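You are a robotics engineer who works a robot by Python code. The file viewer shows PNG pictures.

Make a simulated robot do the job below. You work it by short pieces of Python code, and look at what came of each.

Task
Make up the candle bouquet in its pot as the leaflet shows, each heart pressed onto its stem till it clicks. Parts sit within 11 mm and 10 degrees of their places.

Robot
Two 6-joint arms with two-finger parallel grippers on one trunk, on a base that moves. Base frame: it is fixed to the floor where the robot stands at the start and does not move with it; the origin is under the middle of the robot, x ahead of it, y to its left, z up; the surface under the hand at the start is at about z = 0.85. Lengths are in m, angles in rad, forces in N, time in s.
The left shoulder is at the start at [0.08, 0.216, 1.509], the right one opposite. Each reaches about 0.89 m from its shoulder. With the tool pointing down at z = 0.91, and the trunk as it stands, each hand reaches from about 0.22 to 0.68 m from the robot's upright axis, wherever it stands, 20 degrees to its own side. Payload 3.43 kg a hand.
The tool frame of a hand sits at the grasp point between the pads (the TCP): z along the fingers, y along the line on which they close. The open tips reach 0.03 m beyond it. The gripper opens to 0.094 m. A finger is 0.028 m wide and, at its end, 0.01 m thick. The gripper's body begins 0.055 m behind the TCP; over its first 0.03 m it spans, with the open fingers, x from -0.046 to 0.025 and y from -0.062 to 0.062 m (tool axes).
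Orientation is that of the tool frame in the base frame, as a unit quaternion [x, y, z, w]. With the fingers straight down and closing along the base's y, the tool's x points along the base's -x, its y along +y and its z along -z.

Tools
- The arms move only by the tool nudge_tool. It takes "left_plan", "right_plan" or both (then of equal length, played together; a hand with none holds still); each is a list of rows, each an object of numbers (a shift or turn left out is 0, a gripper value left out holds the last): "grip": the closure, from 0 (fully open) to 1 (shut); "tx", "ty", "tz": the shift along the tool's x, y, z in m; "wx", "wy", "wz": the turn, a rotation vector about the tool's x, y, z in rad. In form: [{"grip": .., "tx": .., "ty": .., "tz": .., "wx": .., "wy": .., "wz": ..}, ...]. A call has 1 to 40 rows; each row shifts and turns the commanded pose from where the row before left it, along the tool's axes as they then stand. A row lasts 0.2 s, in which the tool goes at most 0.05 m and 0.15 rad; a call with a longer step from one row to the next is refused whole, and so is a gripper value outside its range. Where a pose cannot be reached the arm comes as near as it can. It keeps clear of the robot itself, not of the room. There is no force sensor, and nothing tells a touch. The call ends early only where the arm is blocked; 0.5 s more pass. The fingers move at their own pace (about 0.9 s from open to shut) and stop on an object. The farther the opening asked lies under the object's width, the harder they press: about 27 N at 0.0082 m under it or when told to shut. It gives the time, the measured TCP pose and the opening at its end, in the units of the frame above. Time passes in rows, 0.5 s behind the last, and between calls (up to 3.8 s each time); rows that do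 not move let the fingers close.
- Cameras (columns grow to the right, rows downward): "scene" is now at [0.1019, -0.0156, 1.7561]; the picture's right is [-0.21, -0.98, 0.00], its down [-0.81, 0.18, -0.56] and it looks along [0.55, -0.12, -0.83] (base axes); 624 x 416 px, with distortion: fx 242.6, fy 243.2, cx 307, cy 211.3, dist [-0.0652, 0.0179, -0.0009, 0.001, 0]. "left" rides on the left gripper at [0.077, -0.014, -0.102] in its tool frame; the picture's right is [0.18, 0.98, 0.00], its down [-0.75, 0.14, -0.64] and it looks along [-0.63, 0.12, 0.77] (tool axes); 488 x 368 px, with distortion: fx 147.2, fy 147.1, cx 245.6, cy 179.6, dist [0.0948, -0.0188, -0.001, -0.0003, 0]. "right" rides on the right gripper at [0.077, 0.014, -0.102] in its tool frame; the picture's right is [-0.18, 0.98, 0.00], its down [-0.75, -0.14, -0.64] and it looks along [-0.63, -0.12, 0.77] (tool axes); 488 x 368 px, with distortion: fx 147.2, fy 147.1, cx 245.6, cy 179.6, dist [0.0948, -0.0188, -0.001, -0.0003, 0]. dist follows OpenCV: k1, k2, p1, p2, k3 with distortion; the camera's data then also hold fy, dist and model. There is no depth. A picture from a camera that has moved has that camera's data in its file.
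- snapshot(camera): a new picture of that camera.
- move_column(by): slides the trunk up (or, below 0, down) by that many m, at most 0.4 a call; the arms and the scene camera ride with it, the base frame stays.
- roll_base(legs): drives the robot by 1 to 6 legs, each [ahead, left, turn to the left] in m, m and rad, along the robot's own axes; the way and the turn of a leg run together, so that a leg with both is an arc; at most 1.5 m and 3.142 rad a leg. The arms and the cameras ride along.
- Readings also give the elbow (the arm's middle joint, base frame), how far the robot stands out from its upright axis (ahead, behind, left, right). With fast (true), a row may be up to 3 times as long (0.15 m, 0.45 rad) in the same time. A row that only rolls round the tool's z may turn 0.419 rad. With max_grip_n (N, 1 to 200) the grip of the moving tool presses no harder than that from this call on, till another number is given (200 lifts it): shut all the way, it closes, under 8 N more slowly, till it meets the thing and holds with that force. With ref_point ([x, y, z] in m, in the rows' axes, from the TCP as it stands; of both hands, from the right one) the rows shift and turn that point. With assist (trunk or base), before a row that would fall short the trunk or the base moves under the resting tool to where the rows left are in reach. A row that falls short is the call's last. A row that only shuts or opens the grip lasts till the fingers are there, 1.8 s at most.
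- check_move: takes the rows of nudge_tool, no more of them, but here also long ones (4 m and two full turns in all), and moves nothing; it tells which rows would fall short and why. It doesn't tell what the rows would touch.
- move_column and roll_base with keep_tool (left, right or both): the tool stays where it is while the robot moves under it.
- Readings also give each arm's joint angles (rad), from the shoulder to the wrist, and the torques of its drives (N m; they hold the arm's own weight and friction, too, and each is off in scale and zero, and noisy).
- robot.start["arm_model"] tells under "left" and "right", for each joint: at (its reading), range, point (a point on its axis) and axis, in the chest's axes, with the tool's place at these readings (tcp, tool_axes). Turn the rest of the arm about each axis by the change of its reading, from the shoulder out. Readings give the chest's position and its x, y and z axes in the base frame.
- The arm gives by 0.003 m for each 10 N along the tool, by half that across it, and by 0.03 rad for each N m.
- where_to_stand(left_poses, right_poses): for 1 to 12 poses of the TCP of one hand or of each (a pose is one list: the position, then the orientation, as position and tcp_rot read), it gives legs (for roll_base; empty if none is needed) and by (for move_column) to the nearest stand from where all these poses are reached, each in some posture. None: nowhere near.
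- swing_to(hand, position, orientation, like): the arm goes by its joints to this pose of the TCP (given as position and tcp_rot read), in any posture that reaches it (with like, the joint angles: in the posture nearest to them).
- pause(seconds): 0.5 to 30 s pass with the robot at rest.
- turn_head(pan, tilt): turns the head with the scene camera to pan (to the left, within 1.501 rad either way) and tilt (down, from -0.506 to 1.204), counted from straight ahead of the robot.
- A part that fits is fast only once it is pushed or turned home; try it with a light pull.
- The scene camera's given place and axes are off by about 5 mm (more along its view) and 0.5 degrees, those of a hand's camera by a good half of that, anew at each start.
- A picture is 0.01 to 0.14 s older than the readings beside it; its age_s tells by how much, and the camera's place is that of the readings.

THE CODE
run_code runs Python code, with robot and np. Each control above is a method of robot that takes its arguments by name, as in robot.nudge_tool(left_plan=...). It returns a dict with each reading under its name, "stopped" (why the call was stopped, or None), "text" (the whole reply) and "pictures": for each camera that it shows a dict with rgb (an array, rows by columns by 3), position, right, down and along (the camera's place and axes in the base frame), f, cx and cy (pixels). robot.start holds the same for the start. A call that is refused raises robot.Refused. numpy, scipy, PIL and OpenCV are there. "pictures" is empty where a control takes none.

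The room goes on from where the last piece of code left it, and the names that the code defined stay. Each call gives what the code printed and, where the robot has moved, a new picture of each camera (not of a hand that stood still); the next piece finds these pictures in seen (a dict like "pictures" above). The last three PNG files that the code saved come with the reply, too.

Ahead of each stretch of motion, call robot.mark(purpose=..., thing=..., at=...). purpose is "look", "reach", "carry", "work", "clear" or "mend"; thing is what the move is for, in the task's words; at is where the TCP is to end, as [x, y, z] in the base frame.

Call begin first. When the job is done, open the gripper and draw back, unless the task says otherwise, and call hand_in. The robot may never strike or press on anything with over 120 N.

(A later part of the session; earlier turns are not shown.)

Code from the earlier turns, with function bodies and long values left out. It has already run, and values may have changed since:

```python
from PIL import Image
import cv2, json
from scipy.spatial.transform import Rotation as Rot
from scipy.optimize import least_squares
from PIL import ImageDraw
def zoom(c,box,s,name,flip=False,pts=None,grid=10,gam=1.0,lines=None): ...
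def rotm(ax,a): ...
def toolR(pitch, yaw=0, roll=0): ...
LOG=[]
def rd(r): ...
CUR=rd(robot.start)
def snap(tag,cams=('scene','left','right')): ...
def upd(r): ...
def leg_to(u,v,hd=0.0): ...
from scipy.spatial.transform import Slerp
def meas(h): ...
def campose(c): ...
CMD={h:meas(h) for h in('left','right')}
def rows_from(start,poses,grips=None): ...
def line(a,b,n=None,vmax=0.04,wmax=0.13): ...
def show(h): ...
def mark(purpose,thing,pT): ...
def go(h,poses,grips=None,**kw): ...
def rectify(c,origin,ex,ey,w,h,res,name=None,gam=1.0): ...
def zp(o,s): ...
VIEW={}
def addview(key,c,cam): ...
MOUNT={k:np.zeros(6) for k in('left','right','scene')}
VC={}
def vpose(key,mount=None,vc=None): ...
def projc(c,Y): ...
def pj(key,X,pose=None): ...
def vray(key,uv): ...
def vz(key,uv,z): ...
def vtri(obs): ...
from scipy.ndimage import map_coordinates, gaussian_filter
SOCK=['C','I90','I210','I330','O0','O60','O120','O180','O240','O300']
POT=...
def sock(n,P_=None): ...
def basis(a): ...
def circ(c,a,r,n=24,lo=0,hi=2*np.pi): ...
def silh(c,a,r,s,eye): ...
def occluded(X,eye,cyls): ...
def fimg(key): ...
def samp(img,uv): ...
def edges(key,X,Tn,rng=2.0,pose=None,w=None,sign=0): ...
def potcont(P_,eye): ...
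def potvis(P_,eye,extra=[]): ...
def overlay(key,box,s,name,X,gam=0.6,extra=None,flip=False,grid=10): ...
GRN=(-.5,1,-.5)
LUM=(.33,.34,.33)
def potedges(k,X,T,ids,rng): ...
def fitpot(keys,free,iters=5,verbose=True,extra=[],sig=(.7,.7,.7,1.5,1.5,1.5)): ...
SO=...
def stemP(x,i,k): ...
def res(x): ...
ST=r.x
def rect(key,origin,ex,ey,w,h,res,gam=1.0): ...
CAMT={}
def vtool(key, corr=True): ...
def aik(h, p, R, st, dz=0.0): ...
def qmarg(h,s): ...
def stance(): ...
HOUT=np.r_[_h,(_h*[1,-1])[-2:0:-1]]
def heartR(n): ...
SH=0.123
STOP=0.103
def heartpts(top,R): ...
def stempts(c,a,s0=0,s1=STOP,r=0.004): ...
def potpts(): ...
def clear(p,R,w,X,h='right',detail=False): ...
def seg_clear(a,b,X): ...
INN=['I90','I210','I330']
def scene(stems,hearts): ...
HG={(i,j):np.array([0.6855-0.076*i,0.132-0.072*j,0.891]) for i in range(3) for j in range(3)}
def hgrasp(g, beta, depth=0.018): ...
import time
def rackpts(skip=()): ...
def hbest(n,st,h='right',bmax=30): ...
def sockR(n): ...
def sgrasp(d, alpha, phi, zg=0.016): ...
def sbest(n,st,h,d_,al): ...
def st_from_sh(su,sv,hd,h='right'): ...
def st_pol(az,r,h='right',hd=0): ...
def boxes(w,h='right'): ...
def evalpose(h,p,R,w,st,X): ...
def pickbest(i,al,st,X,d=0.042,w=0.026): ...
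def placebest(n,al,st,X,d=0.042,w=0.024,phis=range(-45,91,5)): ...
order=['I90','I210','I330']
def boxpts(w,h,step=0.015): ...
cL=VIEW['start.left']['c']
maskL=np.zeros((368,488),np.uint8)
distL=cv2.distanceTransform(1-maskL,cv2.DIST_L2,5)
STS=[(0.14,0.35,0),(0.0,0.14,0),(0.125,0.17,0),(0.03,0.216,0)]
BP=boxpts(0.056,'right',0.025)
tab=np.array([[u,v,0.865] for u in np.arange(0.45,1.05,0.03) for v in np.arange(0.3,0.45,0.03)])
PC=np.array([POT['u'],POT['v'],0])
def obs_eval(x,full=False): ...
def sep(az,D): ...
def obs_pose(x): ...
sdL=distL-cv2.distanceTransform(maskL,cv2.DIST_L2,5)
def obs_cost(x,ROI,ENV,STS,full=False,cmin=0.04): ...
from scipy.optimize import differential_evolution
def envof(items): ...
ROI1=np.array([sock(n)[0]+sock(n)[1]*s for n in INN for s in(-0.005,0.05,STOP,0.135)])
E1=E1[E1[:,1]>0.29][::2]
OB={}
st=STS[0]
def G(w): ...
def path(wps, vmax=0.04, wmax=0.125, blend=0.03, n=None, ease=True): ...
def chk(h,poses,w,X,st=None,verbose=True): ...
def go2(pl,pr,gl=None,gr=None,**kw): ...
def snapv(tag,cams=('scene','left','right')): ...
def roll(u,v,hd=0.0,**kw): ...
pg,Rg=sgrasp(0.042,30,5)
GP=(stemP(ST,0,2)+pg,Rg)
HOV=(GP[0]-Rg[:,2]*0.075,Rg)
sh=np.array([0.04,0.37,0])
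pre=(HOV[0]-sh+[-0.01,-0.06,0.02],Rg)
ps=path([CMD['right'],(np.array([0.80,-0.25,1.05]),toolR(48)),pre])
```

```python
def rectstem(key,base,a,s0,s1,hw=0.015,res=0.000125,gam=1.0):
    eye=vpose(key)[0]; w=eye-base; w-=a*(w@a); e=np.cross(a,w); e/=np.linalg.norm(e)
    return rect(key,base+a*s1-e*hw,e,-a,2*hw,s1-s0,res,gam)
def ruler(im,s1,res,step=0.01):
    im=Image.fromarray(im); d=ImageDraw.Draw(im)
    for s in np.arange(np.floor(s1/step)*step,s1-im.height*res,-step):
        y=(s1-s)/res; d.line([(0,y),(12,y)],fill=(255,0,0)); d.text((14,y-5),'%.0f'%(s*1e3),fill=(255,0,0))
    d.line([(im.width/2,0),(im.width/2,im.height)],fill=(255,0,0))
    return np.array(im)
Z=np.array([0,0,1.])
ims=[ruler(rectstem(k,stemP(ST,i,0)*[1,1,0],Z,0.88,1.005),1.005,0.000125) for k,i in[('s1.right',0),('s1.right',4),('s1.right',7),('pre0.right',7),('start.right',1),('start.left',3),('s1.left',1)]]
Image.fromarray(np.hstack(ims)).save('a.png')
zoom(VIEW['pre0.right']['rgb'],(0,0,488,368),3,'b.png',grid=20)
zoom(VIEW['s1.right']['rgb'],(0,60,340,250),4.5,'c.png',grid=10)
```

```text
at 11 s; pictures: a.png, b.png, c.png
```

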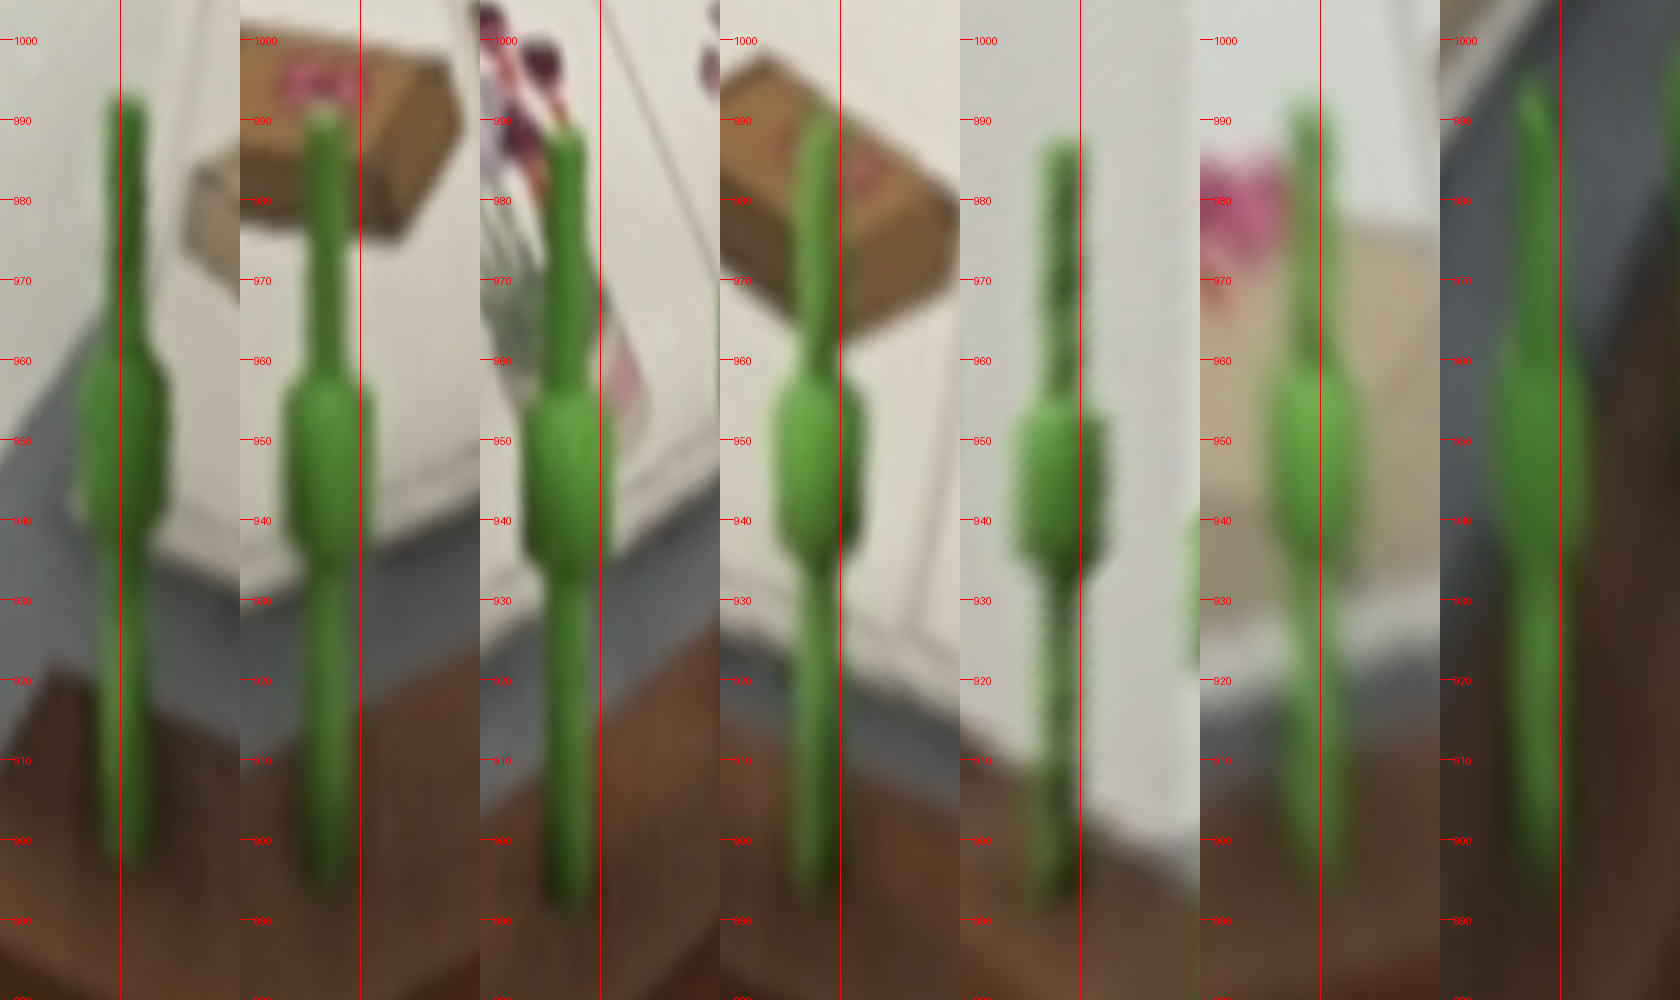

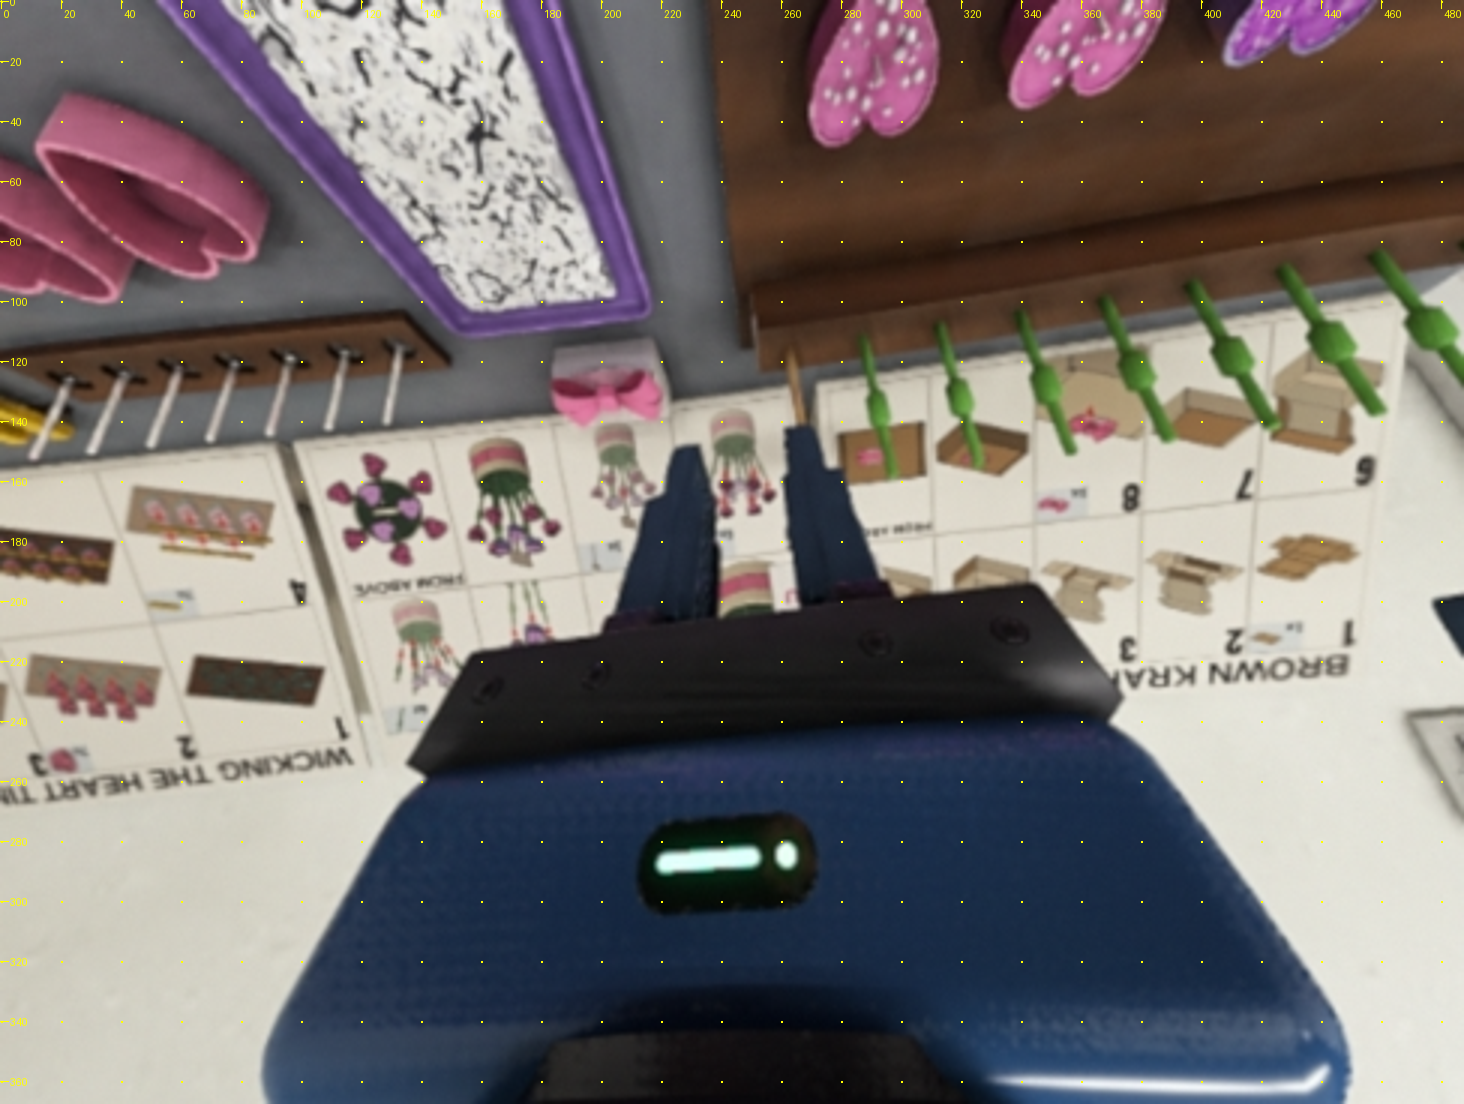

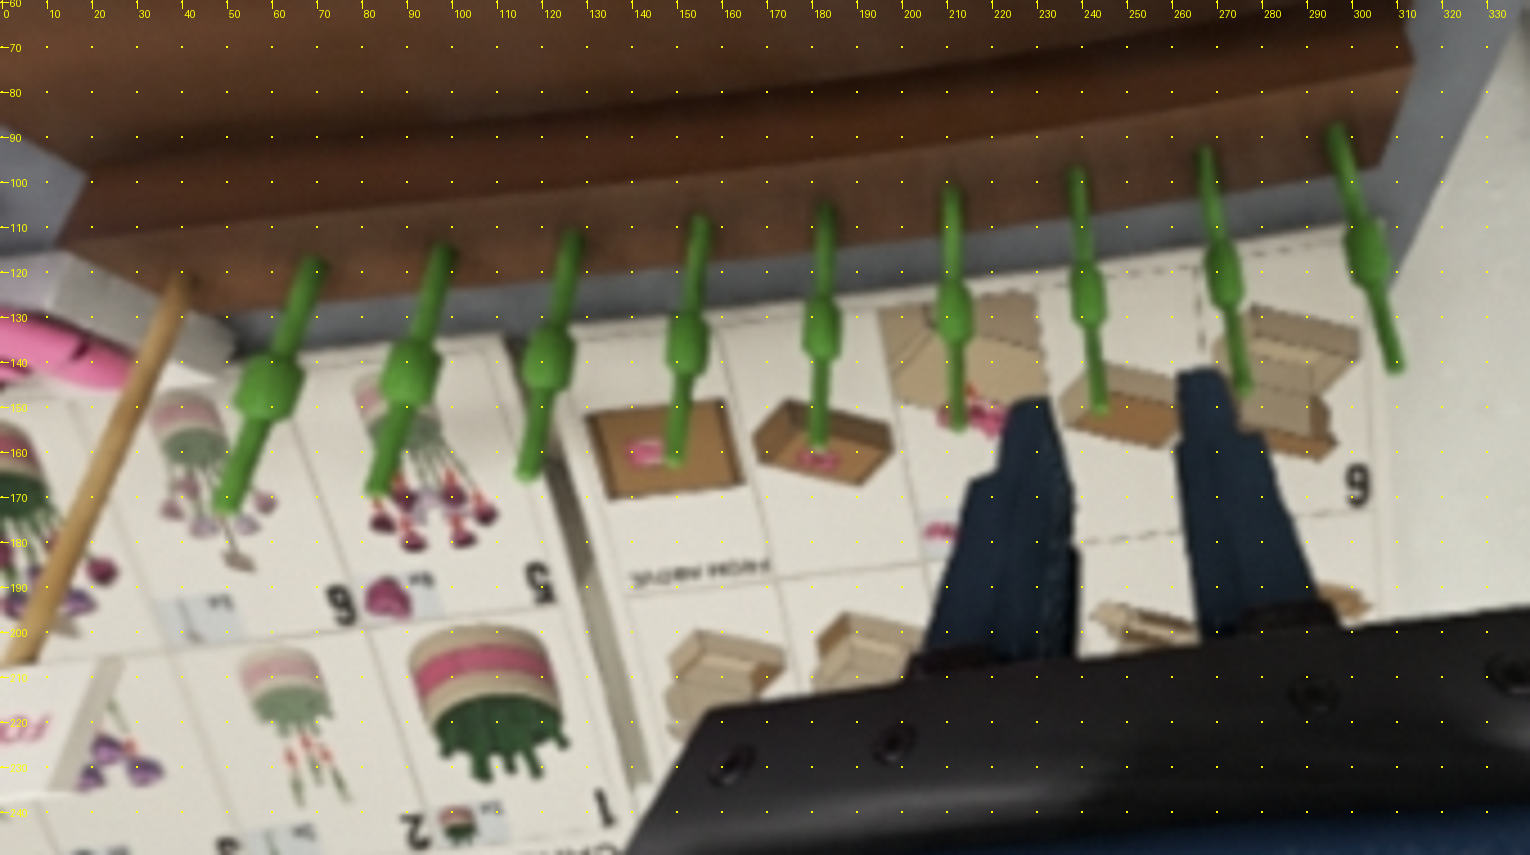

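```python
READ={t:r_ for t,r_,pp in LOG}
def reading(key):
    t=key.split('.')[0]
    for tt,r_,pp in LOG[::-1]:
        if tt==t: return r_
BODY={'left':np.array([(40,368),(106,265),(116,250),(118,226),(146,197),(345,213),(360,226),(374,263),(430,368)]),
      'right':np.array([(82,368),(88,338),(130,262),(132,252),(155,214),(347,190),(378,230),(385,250),(452,340),(452,368)])}
def raybox(X,eye,p,R,Bx,pad=0.002):
    o=(eye-p)@R; Y=(X-p)@R; d=Y-o; d[np.abs(d)<1e-12]=1e-12; hit=np.zeros(len(X),bool)
    for b in Bx:
        t1=(b[0::2]-pad-o)/d; t2=(b[1::2]+pad-o)/d; tn=np.minimum(t1,t2).max(1); tf=np.maximum(t1,t2).min(1); hit|=(tn<tf)&(tn<1)&(tf>0)
    return hit
def selfocc(key,X,pad=0.003):
    cam=VIEW[key]['cam']
    if cam=='scene': return np.zeros(len(X),bool)
    eye,Rc=vpose(key); p,R=vtool(key); w=reading(key)[cam+'_grip_width']
    o=raybox(X,eye,p,R,boxes(w,cam)[:4],pad)
    Y=(X-eye)@Rc; bad=(Y[:,2]<0.01)|(np.hypot(Y[:,0],Y[:,1])>1.95*Y[:,2])
    uv=np.nan_to_num(pj(key,X)); uv[bad]=-99
    o|=np.array([cv2.pointPolygonTest(BODY[cam].astype(np.int32),(float(a),float(b)),False)>=0 for a,b in uv])
    return o|bad
SM=dict(rr=0.0025,rb=0.0056,sb=-0.043,hb=0.0095)
def stemcont(top,a,eye,low=-0.088,M=SM,tip=None):
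    parts=[silh(top,a,M['rr'],np.linspace(-0.030,-0.003,10),eye),silh(top,a,M['rb'],M['sb']+np.linspace(-0.005,0.005,5),eye),silh(top,a,M['rr'],np.linspace(low,-0.059,12),eye)]
    def arc(s,r,sg,angs):
        c=top+a*s; w=eye-c; up_=np.tanh(30*(w@a)/np.linalg.norm(w)); w=w-a*(w@a); w/=np.linalg.norm(w); n=np.cross(a,w); t=np.radians(angs)[:,None]
        return c+r*(-sg*up_*np.cos(t)*w+np.sin(t)*n), np.sign(up_+1e-9)*sg*np.sin(t)*w+np.cos(t)*n
    parts+=[arc(0,M['rr']*0.9,1,np.array([-25,-10,0,10,25.])),arc(M['sb']+M['hb'],M['rb']*0.92,1,np.array([-60,-52,52,60.])),arc(M['sb']-M['hb'],M['rb']*0.92,-1,np.array([-60,-52,52,60.]))]
    if tip is not None: parts.append(arc(tip,M['rr']*0.9,-1,np.array([-25,-10,0,10,25.])))
    return np.concatenate([p[0] for p in parts]),np.concatenate([p[1] for p in parts])
HN=np.roll(HOUT,-1,0)-np.roll(HOUT,1,0); HN/=np.linalg.norm(HN,axis=1)[:,None]
def heartcont(top,R,out=None,z=0.0):
    out=HOUT if out is None else out
    return top+np.c_[out,np.full(len(out),z)]@R.T, np.c_[HN,np.zeros(len(out))]@R.T
def efit(P0,sig,terms,iters=(3,2,1.3,1.0),verbose=False,extra=None,step=None):
    # P0: name->value (mm, mrad, deg); sig: prior sigma round P0 (or (mean,sigma)); terms: dicts key,pose(P),cont(P,eye),vis(P,X,eye),ch,w
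    names=list(P0); x=np.array([P0[n] for n in names],float)
    mu=np.array([sig[n][0] if isinstance(sig[n],tuple) else P0[n] for n in names]); sg=np.array([sig[n][1] if isinstance(sig[n],tuple) else sig[n] for n in names])
    class Tr(dict):
        def __getitem__(s,k): s.used.add(k); return dict.__getitem__(s,k)
    for it,rg in enumerate(iters):
        Pd=dict(zip(names,x)); D=[]
        for t in terms:
            Pt=Tr(Pd); Pt.used=set(); pose=t['pose'](Pt); X,T=t['cont'](Pt,pose[0]); used=[names.index(k) for k in Pt.used]
            vis=t['vis'](Pd,X,pose[0]) if 'vis' in t else np.ones(len(X),bool)
            t['X']=X; t['visb']=vis; t['q']=np.zeros((0,2)); t['r']=np.zeros(0)
            if vis.sum()==0: continue
            idx=np.where(vis)[0]; ch=t.get('ch'); ch=ch[min(it,len(ch)-1)] if isinstance(ch,list) else ch
            q,n,m,ok=edges(t['key'],X[idx],T[idx],rng=rg,pose=pose,w=ch,sign=t.get('sign',0))
            m=m*(2 if ch==GRN else (0.58 if ch is None else 1)); ok&=m>t.get('min',4)
            w=np.minimum(m,20)/20*(np.broadcast_to(t.get('w',1.),len(X))[idx])
            if ok.sum(): D.append((t,idx[ok],q[ok],n[ok],w[ok],used)); t['q']=q[ok]
        def tres(d,x):
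            t,idx,q,n,w,used=d; Pd=dict(zip(names,x)); pose=t['pose'](Pd); X,T=t['cont'](Pd,pose[0]); return ((pj(t['key'],X[idx],pose)-q)*n).sum(1)
        for inner in range(3):
            H=np.diag(1/sg**2); b=(mu-x)/sg**2
            for d in D:
                r0=tres(d,x); J=np.zeros((len(r0),len(d[5])))
                for j,i in enumerate(d[5]):
                    x2=x.copy(); x2[i]+=0.01; J[:,j]=(tres(d,x2)-r0)/0.01
                W=(d[4]/0.5)**2/(1+(r0/max(0.4,rg*0.35))**2); ix=np.ix_(d[5],d[5]); H[ix]+=J.T@(J*W[:,None]); b[d[5]]-=J.T@(W*r0); d[0]['r']=r0
            if extra is not None:
                r0=extra(dict(zip(names,x))); J=np.stack([(extra(dict(zip(names,x+0.01*e)))-r0)/0.01 for e in np.eye(len(x))],1); H+=J.T@J; b-=J.T@r0
            x=x+np.linalg.solve(H,b)
        if verbose: print('it',it,'n',sum(len(d[1]) for d in D),'med',np.median(np.abs(np.concatenate([d[0]['r'] for d in D]))))
    Pd=dict(zip(names,x))
    for t in terms: t['X']=t['cont'](Pd,t['pose'](Pd)[0])[0]; t['posef']=t['pose'](Pd)
    return Pd,dict(zip(names,np.sqrt(np.diag(np.linalg.inv(H)))))
def vec(P_,n,k=6): return np.array([P_[n+str(i)] for i in range(k)])*1e-3
def addvec(P0,sig,n,val,s,mean=None):
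    for i,v in enumerate(val): P0[n+str(i)]=v*1e3; sig[n+str(i)]=s[i] if mean is None else (mean[i]*1e3,s[i])
def drawterms(key,terms,box,s,name=None,gam=0.8,flip=False):
    tt=[t for t in terms if t['key']==key]
    pts=np.concatenate([pj(key,t['X'][t['visb']],t['posef']) for t in tt if t['visb'].any()])
    im=zoom(VIEW[key]['rgb'],box,s,'_t.png',gam=gam,pts=list(pts),grid=0,flip=flip); d=ImageDraw.Draw(im)
    for u,v in np.concatenate([t['q'] for t in tt]):
        a,b=(u-box[0]+.5)*s,(v-box[1]+.5)*s
        if flip: a,b=im.width-a,im.height-b
        d.ellipse([a-1,b-1,a+1,b+1],fill=(0,255,255))
    import os; os.remove('_t.png')
    if name: im.save(name)
    return im
# first a point fit for a good start
zs1=zp((0,60),4.5); zp0=zp((0,0),3)
SO2=SO+[('s1.right',i,k,zs1(*xy)) for i,(m,t) in enumerate([((1365,252),(1396,366)),((1223,274),(1244,386)),((1088,294),(1100,407)),((954,314),(959,425)),((821,330),(819,443)),((686,347),(675,460)),((548,362),(528,474)),((410,376),(378,489)),((269,390),(226,506))]) for k,xy in((1,m),(2,t))]
SO2+=[('pre0.right',i,k,zp0(*xy)) for i,(m,t) in {8:((878,407),(894,473)),7:((960,396),(978,462)),6:((1046,383),(1071,449)),5:((1137,371),(1169,436)),4:((1231,357),(1271,424)),3:((1331,343),(1378,410))}.items() for k,xy in((1,m),(2,t))]
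def res(x):
    ms={'left':x[7:13]*1e-3,'right':x[13:19]*1e-3}
    return np.r_[np.concatenate([pj(key,stemP(x,i,k),vpose(key,mount=ms[VIEW[key]['cam']],vc=np.zeros(6)))[0]-uv for key,i,k,uv in SO2])/0.7,x[7:19]/np.array([2,2,3,5,5,5]*2)]
r=least_squares(res,np.r_[ST,np.zeros(12)],x_scale=np.r_[np.full(7,1e-3),np.ones(12)]); print(r.x,np.std(r.fun)*.7)
ST=r.x[:7]; MOUNT['left']=r.x[7:13]*1e-3; MOUNT['right']=r.x[13:19]*1e-3; VC.clear()
for h in('left','right'): print(h,'mount shift in tool axes',CAMT[h][1]@MOUNT[h][:3]*1e3,'turn',CAMT[h][1]@MOUNT[h][3:]*1e3)
```

```text
[ 0.8019  0.3618  0.     -0.0444  0.8962  0.9477  0.9894  0.5573 -0.6424 -0.9414  1.5825 -2.9441  3.313  -1.8691  1.4941 -4.9897  0.2436 -6.197   4.6885] 0.3461426603349357
left mount shift in tool axes [ 1.1807  0.3468 -0.3085] turn [0.4139 1.535  4.4295]
right mount shift in tool axes [ 2.3662 -1.4571 -4.7855] turn [1.6685 0.5613 7.5726]
at 11 s; pictures: none, as the robot has not moved
```

```python
def Rz(d): return rotm([0,0,1],np.radians(d))
def posef(key):
    cam=VIEW[key]['cam']
    return lambda P_: vpose(key,mount=vec(P_,'m'+cam) if 'm'+cam+'0' in P_ else None,vc=vec(P_,key) if key+'0' in P_ else None)
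def potP(P_):
    d=dict(POT)
    for k in POT:
        if 'p_'+k in P_: d[k]=P_['p_'+k]*(1 if k in('ti','to','yaw') else 1e-3)
    return d
def potterms(key,extra=[],occ=None):
    T_=[]
    for kinds,ch,w in(((0,1),GRN,None),((2,3),LUM,None)):
        ids=potcont(POT,vpose(key)[0])[2]; sel=np.isin(ids[:,1],kinds)
        def cont(P_,eye,sel=sel):
            X,T,_=potcont(potP(P_),eye); return X[sel],T[sel]
        def vis(P_,X,eye,sel=sel,ids=ids):
            Pp=potP(P_); v=potvis(Pp,eye,extra)[3][sel]&~selfocc(key,X); j=ids[sel]
            for k,n in enumerate(SOCK):
                c,a=sock(n,Pp); cs=(eye-c)@a/np.linalg.norm(eye-c)
                if cs<0.35: v&=~((j[:,0]==k)&(j[:,1]==2))
                if cs>0.97: v&=~((j[:,0]==k)&(j[:,1]==0))
            if occ is not None: v&=~occ(X,eye)
            return v
        T_.append(dict(key=key,pose=posef(key),cont=cont,vis=vis,ch=ch,w=np.array([1,0.3,0.6,1])[ids[sel,1]]))
    return T_
def stemterm(key,topf,af,low=-0.088,tipf=None,occ=None,selfo=True,ch=[GRN,GRN,None]):
    def cont(P_,eye):
        M=dict(SM)
        for k in SM:
            if 's_'+k in P_: M[k]=P_['s_'+k]*1e-3
        return stemcont(topf(P_),af(P_),eye,low,M,None if tipf is None else tipf(P_))
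    def vis(P_,X,eye):
        v=~selfocc(key,X) if selfo else np.ones(len(X),bool)
        return v if occ is None else v&~occ(X,eye)
    return dict(key=key,pose=posef(key),cont=cont,vis=vis,ch=ch)
KN=np.linspace(0,29,9)
def hshape(P_):
    if 'hs0' not in P_: return HOUT
    d=np.interp(np.arange(30),KN,[P_['hs%d'%i] for i in range(9)])*1e-3; d=np.r_[d,d[-2:0:-1]]
    return HOUT+d[:,None]*np.c_[-HN[:,1],HN[:,0]]
def heartterm(key,topf,Rf,occ=None,selfo=True,z=0.0):
    def vis(P_,X,eye):
        v=~selfocc(key,X) if selfo else np.ones(len(X),bool); v[27:32]=False
        return v if occ is None else v&~occ(X,eye)
    return dict(key=key,pose=posef(key),cont=lambda P_,eye:heartcont(topf(P_),Rf(P_),hshape(P_),z),vis=vis,ch=(0.4,0.2,0.4))
P0={};sig={}
for h in('left','right'): addvec(P0,sig,'m'+h,MOUNT[h],[2.5,2.5,3.5,5,5,5],np.zeros(6))
keys=['start.left','half.left','square.left','leaflet.left','pre0.left','s1.left','start.right','pre0.right','s1.right']
for k in keys: addvec(P0,sig,k,np.zeros(6),[.7,.7,.7,1.5,1.5,1.5])
for k in('u','v','zc','ri','zi','ro','zo','rt','rh','rp','zp'): P0['p_'+k]=POT[k]*1e3; sig['p_'+k]=5
for k in('yaw','ti','to'): P0['p_'+k]=POT[k]; sig['p_'+k]=3
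P0.update(su=ST[0]*1e3,sv=ST[1]*1e3,sdu=ST[2]*1e3,sdv=ST[3]*1e3,sz=ST[6]*1e3+0.5,hu=685.5,hv=132,hdu=76,hdv=72,hyaw=0,hz=891); sig.update(su=5,sv=5,sdu=1,sdv=1,sz=5,hu=5,hv=5,hdu=2,hdv=2,hyaw=2,hz=5)
for k in SM: P0['s_'+k]=SM[k]*1e3; sig['s_'+k]=1
for i in range(9): P0['hs%d'%i]=0; sig['hs%d'%i]=1.0 if i else 0.3
def htop(P_,i,j): return (np.array([P_['hu'],P_['hv'],P_['hz']])+Rz(P_['hyaw'])@[-P_['hdu']*i,-P_['hdv']*j,0])*1e-3
terms=[]
for k in keys:
    if k in keys[:5]: terms+=potterms(k)
    for i in range(9):
        if k=='s1.left' and i>3: continue
        terms.append(stemterm(k,lambda P_,i=i:np.array([P_['su']+P_['sdu']*i,P_['sv']+P_['sdv']*i,P_['sz']])*1e-3,lambda P_:Z))
    if k!='s1.left':
      for (i,j) in HG: terms.append(heartterm(k,lambda P_,i=i,j=j:htop(P_,i,j),lambda P_:Rz(P_['hyaw'])))
t0=time.time(); PB,SB=efit(P0,sig,terms,iters=(2.5,2,1.5,1.2,1.0),verbose=True); print(time.time()-t0)
print({k:(round(float(v),2),round(float(SB[k]),2)) for k,v in PB.items() if '.' not in k})
for k in keys: print(k,vec(PB,k)*1e3,np.median(np.abs(np.concatenate([t['r'] for t in terms if t['key']==k]))))
for h in('left','right'): print(h,'mount shift in tool axes',CAMT[h][1]@vec(PB,'m'+h)[:3]*1e3,'turn',CAMT[h][1]@vec(PB,'m'+h)[3:]*1e3)
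drawterms('start.right',terms,(290,35,488,300),5,'a.png'); drawterms('s1.right',terms,(30,70,330,190),5,'b.png'); drawterms('square.left',terms,(110,0,340,190),6,'c.png');
```

```text
it 0 n 6817 med 0.2575477634325124
it 1 n 7223 med 0.24188143128713915
it 2 n 6933 med 0.211095860493031
it 3 n 6845 med 0.2023991447711176
it 4 n 6743 med 0.20072186636408096
63.75971817970276
{'mleft0': (0.81, 1.22), 'mleft1': (-0.01, 1.1), 'mleft2': (-1.77, 1.26), 'mleft3': (0.64, 1.13), 'mleft4': (0.58, 1.26), 'mleft5': (4.13, 1.33), 'mright0': (-1.08, 1.19), 'mright1': (-0.22, 1.11), 'mright2': (-5.09, 1.17), 'mright3': (-4.3, 1.27), 'mright4': (-7.18, 1.5), 'mright5': (3.01, 1.2), 'p_u': (597.37, 1.11), 'p_v': (283.15, 1.21), 'p_zc': (1001.65, 1.26), 'p_ri': (28.3, 0.11), 'p_zi': (1001.58, 1.25), 'p_ro': (56.15, 0.13), 'p_zo': (975.52, 1.26), 'p_rt': (6.06, 0.03), 'p_rh': (3.91, 0.06), 'p_rp': (60.11, 0.11), 'p_zp': (940.96, 1.27), 'p_yaw': (0.06, 0.1), 'p_ti': (7.31, 0.28), 'p_to': (16.6, 0.61), 'su': (802.47, 1.22), 'sv': (362.66, 1.31), 'sdu': (0.01, 0.07), 'sdv': (-44.44, 0.07), 'sz': (989.64, 1.25), 'hu': (682.55, 1.08), 'hv': (133.27, 1.17), 'hdu': (74.96, 0.13), 'hdv': (71.91, 0.12), 'hyaw': (0.06, 0.08), 'hz': (892.77, 1.29), 's_rr': (2.66, 0.03), 's_rb': (5.66, 0.04), 's_sb': (-42.82, 0.15), 's_hb': (8.54, 0.09), 'hs0': (0.01, 0.25), 'hs1': (0.22, 0.2), 'hs2': (0.28, 0.18), 'hs3': (0.48, 0.15), 'hs4': (0.2, 0.11), 'hs5': (-0.48, 0.13), 'hs6': (-0.13, 0.26), 'hs7': (-0.04, 0.27), 'hs8': (0.12, 0.49)}
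start.left [ 0.27    0.2639 -0.8112  1.2605 -0.8651 -0.5719] 0.2027264779778174
half.left [-0.8181 -0.2521 -0.6724  0.48    0.6131  0.2002] 0.20489381684878724
square.left [-0.442  -0.2832  1.0012 -0.5501  0.343  -0.0368] 0.20342231963824448
leaflet.left [ 0.6767  0.2508  0.1932 -0.3851 -0.1135  0.5094] 0.20330706810913937
pre0.left [ 0.4262  0.2223 -0.041  -0.4985 -0.3483  0.5242] 0.2044109165222236
s1.left [-0.0496 -0.2022  0.2594 -0.2493  0.4234 -0.2531] 0.20306832724585017
start.right [-0.0027  0.6215  0.1452 -0.4125 -0.6943 -0.2041] 0.10331153057011702
pre0.right [-0.2646 -0.3993 -0.7488  0.2781 -0.7931  1.4399] 0.19318559473855068
s1.right [ 0.1828 -0.2396  0.3998 -0.2529  0.8416 -0.9644] 0.1981619291572271
left mount shift in tool axes [ 1.2722  0.5825 -1.3521] turn [-2.9339  1.1985  2.789 ]
right mount shift in tool axes [ 3.5799 -0.4233 -3.7648] turn [ 4.3016 -3.5702  6.9172]
at 11 s; pictures: a.png, b.png, c.png
```

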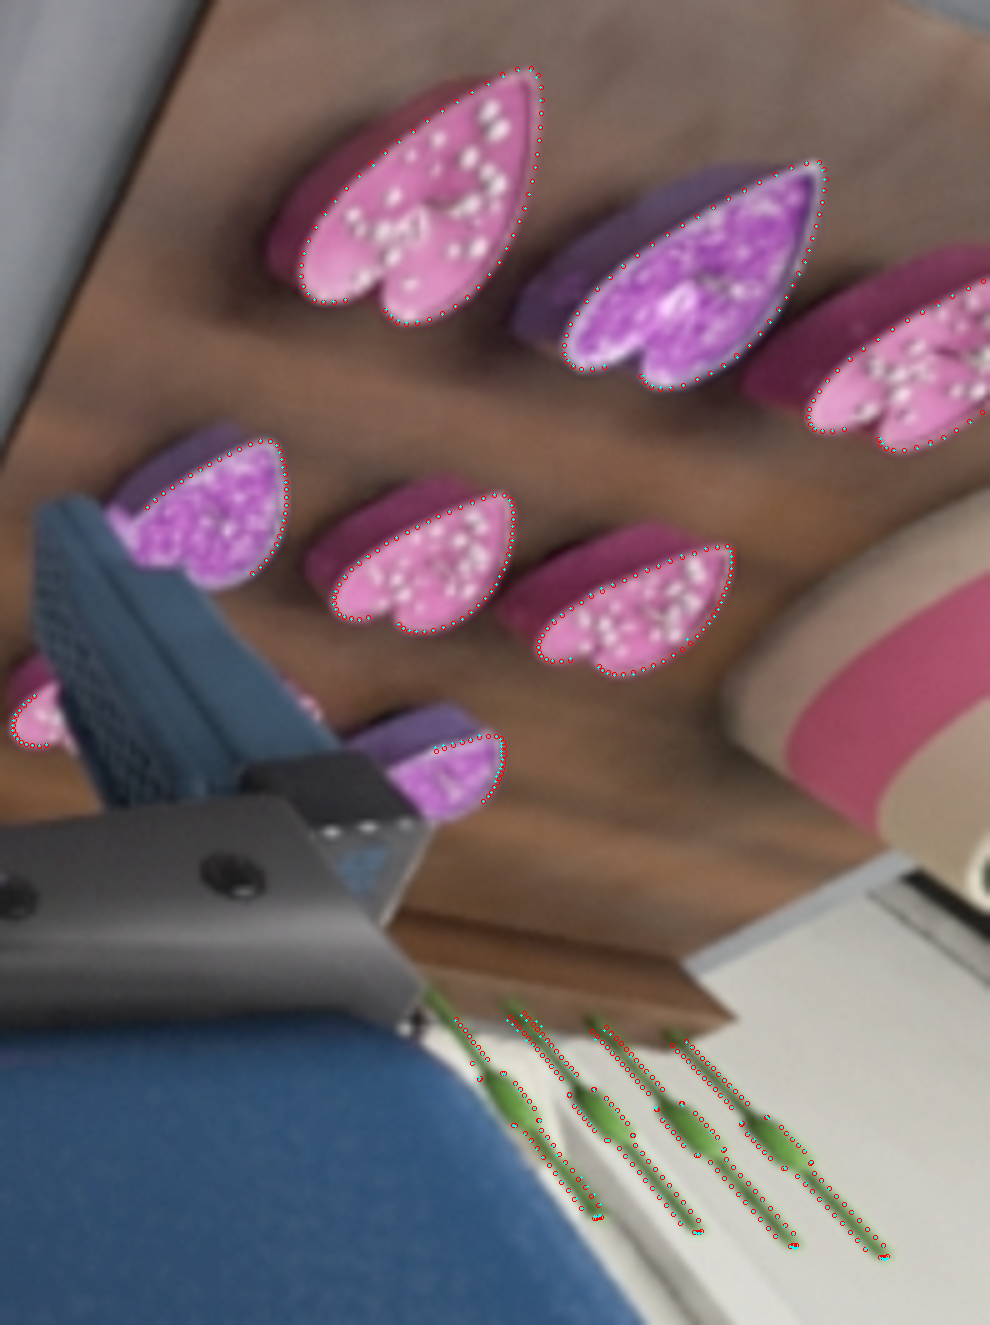

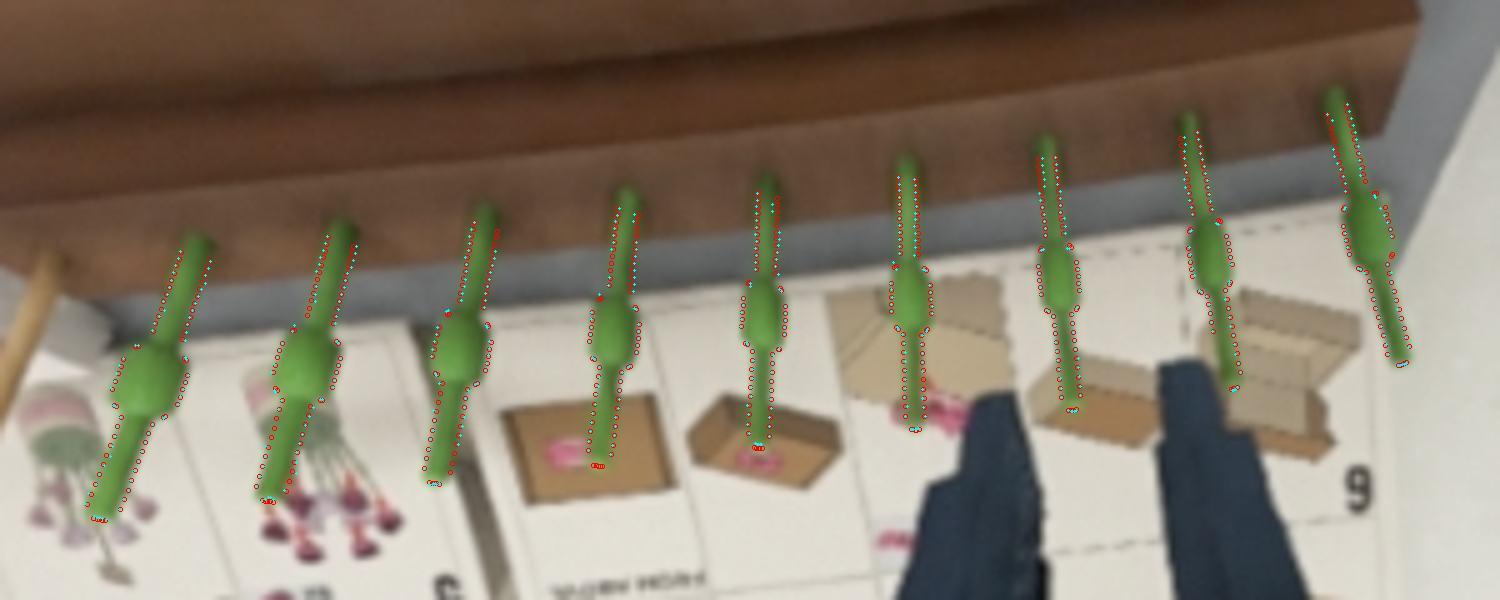

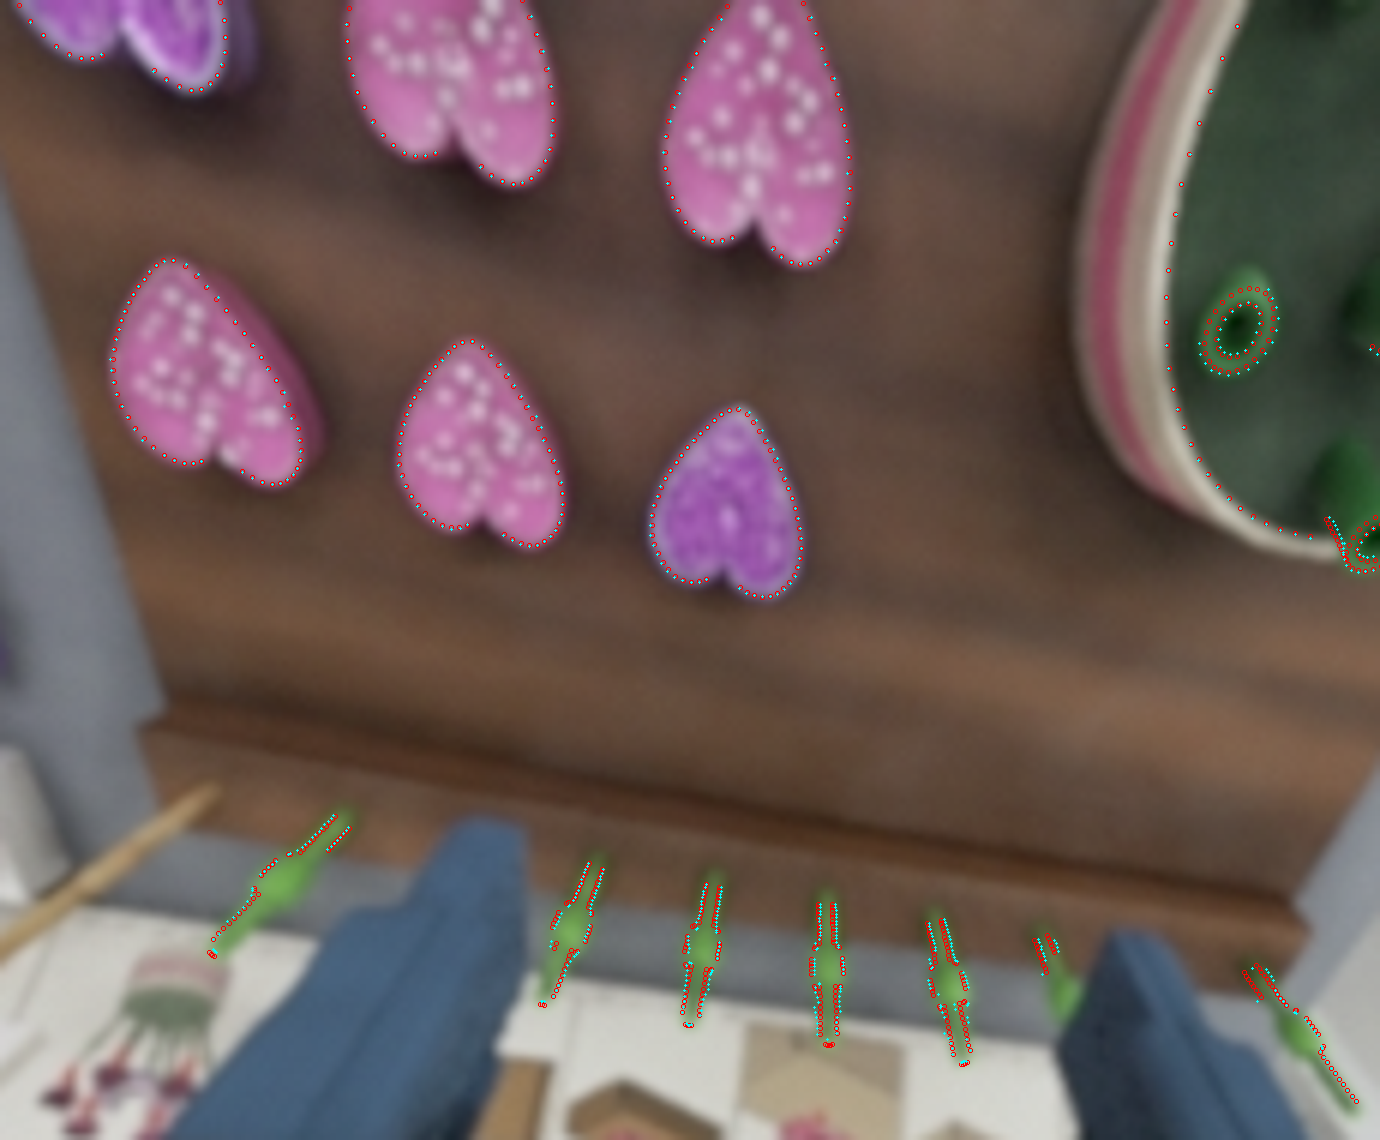

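```python
for h in('left','right'): MOUNT[h]=vec(PB,'m'+h)
for k in keys: VC[k]=vec(PB,k)
POT.update(potP(PB)); POT.update(ti=7.2,to=17.0)
for k in SM: SM[k]=PB['s_'+k]*1e-3
HOUT=hshape(PB)
STEM={i:np.array([PB['su']+PB['sdu']*i,PB['sv']+PB['sdv']*i,PB['sz']])*1e-3 for i in range(10)}
HG={(i,j):htop(PB,i,j) for (i,j) in HG}
def fingersym(key):
    p,R=vtool(key); w=reading(key)[VIEW[key]['cam']+'_grip_width']; out=[]
    for z0,z1,yo in((-0.035,-0.012,0.0125),(0.005,0.02,0.007)):
        e=[]
        for sg in(1,-1):
            X=p+np.array([[0.012,sg*(w/2+yo),z] for z in np.linspace(z0,z1,8)])@R.T
            q,n,m,ok=edges(key,X,np.tile(R[:,2],(8,1)),rng=4,w=LUM); o,d=vray(key,q); o=(o-p)@R; d=d@R
            Y=o+d*((0.012-o[0])/d[:,0])[:,None]; e.append(np.median(Y[:,1]))
        out.append((round((e[0]+e[1])/2*1e3,2),round((e[0]-e[1]-w)/2*1e3,2)))
    return out
for k in['start.right','square.right','leaflet.right','pre0.right','s1.right','start.left','half.left','square.left','s1.left']: print(k,np.array(fingersym(k)).ravel())
```

```text
start.right [-0.25 15.5  -0.18 10.62]
square.right [-0.09 15.34 -0.9  10.11]
leaflet.right [-0.08 15.33 -0.09 10.58]
pre0.right [ 0.46 14.8   0.2  10.31]
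s1.right [ 0.42 14.84  0.2  10.31]
start.left [ 1.14 15.24  1.08 10.75]
half.left [ 1.09 14.76  1.15 10.7 ]
square.left [ 1.26 14.73 -3.36  5.7 ]
s1.left [ 1.11 14.69  0.96 10.14]
at 11 s; pictures: none, as the robot has not moved
```

```python
ST=np.array([STEM[0][0],STEM[0][1],PB['sdu']*1e-3,PB['sdv']*1e-3,STEM[0][2]-0.0935,STEM[0][2]-0.043,STEM[0][2]])
PC=np.array([POT['u'],POT['v'],0])
def handpts(h,pose,w,step=0.02): return pose[0]+boxpts(w,h,step)@pose[1].T
_,pL,RL=obs_pose(OB[99]); OBSP=(pL,RL)
pg,Rg=sgrasp(0.043,30,0); GP=(STEM[0]+pg,Rg); HOV=(GP[0]-Rg[:,2]*0.07,Rg)
pl=path([CMD['left'],(pL+[0.02,0.04,0.01],toolR(40,-18)),OBSP]); n=len(pl)
pr=path([CMD['right'],(HOV[0]+[0,-0.01,0.012],Rg),HOV,GP],n=n,blend=0.015)
X=np.r_[scene([],[]),rackpts([0])]
chk('left',pl,0.094,X); chk('right',pr,0.026,X)
print([round(clear(*a,max(0,0.094-0.02*max(0,i-2)),handpts('right',b,0.026),'left')*1e3) for i,(a,b) in enumerate(zip(pl,pr))])
print(robot.check_move(left_plan=rows_from(CMD['left'],pl),right_plan=rows_from(CMD['right'],pr))['text'])
print(np.array([p[0] for p in pr]))
```

```text
left 12 rows; min joint margin 0.03 (row 0), min clearance 128 mm (row 11), max dq 0.17
right 12 rows; min joint margin 0.34 (row 11), min clearance 12 mm (row 11), max dq 0.10
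[103, 90, 77, 64, 53, 51, 59, 56, 52, 43, 41, 43]
every row is in reach
[[0.7472 0.2854 1.0459]
 [0.7498 0.2995 1.0432]
 [0.7524 0.3136 1.0405]
 [0.7549 0.3277 1.0378]
 [0.7575 0.3418 1.0351]
 [0.7593 0.3549 1.0295]
 [0.762  0.3621 1.0175]
 [0.769  0.3627 1.0047]
 [0.7762 0.3627 0.9921]
 [0.7835 0.3627 0.9794]
 [0.7908 0.3627 0.9668]
 [0.7945 0.3627 0.9605]]
at 11 s; pictures: scene
```

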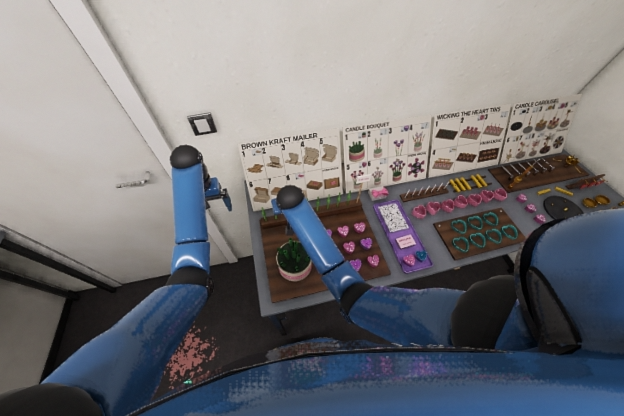

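```python
print(CMD['right'][0],vtool('s1.right')[0]); CMD['right']=vtool('s1.right')
pr=path([CMD['right'],(HOV[0]+[0,-0.01,0.012],Rg),HOV,GP],n=n,blend=0.015)
mark('reach','first stem',GP[0])
go2(pl,pr,gl=[1.0]*n)
snapv('g0')
RACK=set(range(9))
def locate(key,pot=False,stems=(),hearts=(),iters=(3,2,1.2,1.0),extra=[],occ=None,sg=(1.,1.,1.,2,2,2)):
    P0={};sig={}; addvec(P0,sig,key,VC.get(key,np.zeros(6)),sg,np.zeros(6)); T_=[]
    if pot: T_+=potterms(key,extra,occ)
    for i in stems: T_.append(stemterm(key,lambda P_,i=i:STEM[i],lambda P_:Z,occ=occ))
    for ij in hearts: T_.append(heartterm(key,lambda P_,ij=ij:HG[ij],lambda P_:np.eye(3),occ=occ))
    Pd,S_=efit(P0,sig,T_,iters=iters); VC[key]=vec(Pd,key); r_=np.concatenate([t['r'] for t in T_])
    print(key,'vc',VC[key]*1e3,'n',len(r_),'med %.2f'%np.median(np.abs(r_))); return T_
T_=locate('g0.right',stems=range(0,6))
p,R=vtool('g0.right'); print('tool',p,'knob in tool',(STEM[0]+[0,0,SM['sb']]-p)@R*1e3)
drawterms('g0.right',T_,(60,60,330,230),5,'a.png')
zoom(VIEW['g0.left']['rgb'],(0,0,488,368),3,'b.png',flip=True,gam=0.7,grid=0);
```

```text
[0.746  0.2783 1.0472] [0.7464 0.2784 1.0471]
left meas [0.6546 0.4844 1.0928] err mm [ 3.4897  1.6139 -0.375 ] rot err deg [-0.1765 -0.1088  0.002 ] w 0.0001 q [0.166, -0.209, 0.0, 1.998, 0.867, -1.007, -0.972] chest z 1.5087
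right meas [0.7928 0.365  0.9587] err mm [-1.6302  2.2999 -1.7941] rot err deg [-0.4044  0.0173  0.1556] w 0.0264 q [-0.496, 0.538, 0.0, 0.901, -0.286, -0.986, 0.579] chest z 1.5087
g0.right vc [-1.3982  1.1641  0.2769 -1.0459 -0.7412  0.5071] n 347 med 0.16
tool [0.7931 0.3646 0.9594] knob in tool [-1.8289 -1.8886 15.5644]
at 15 s; pictures: scene, right, left, a.png, b.png
```

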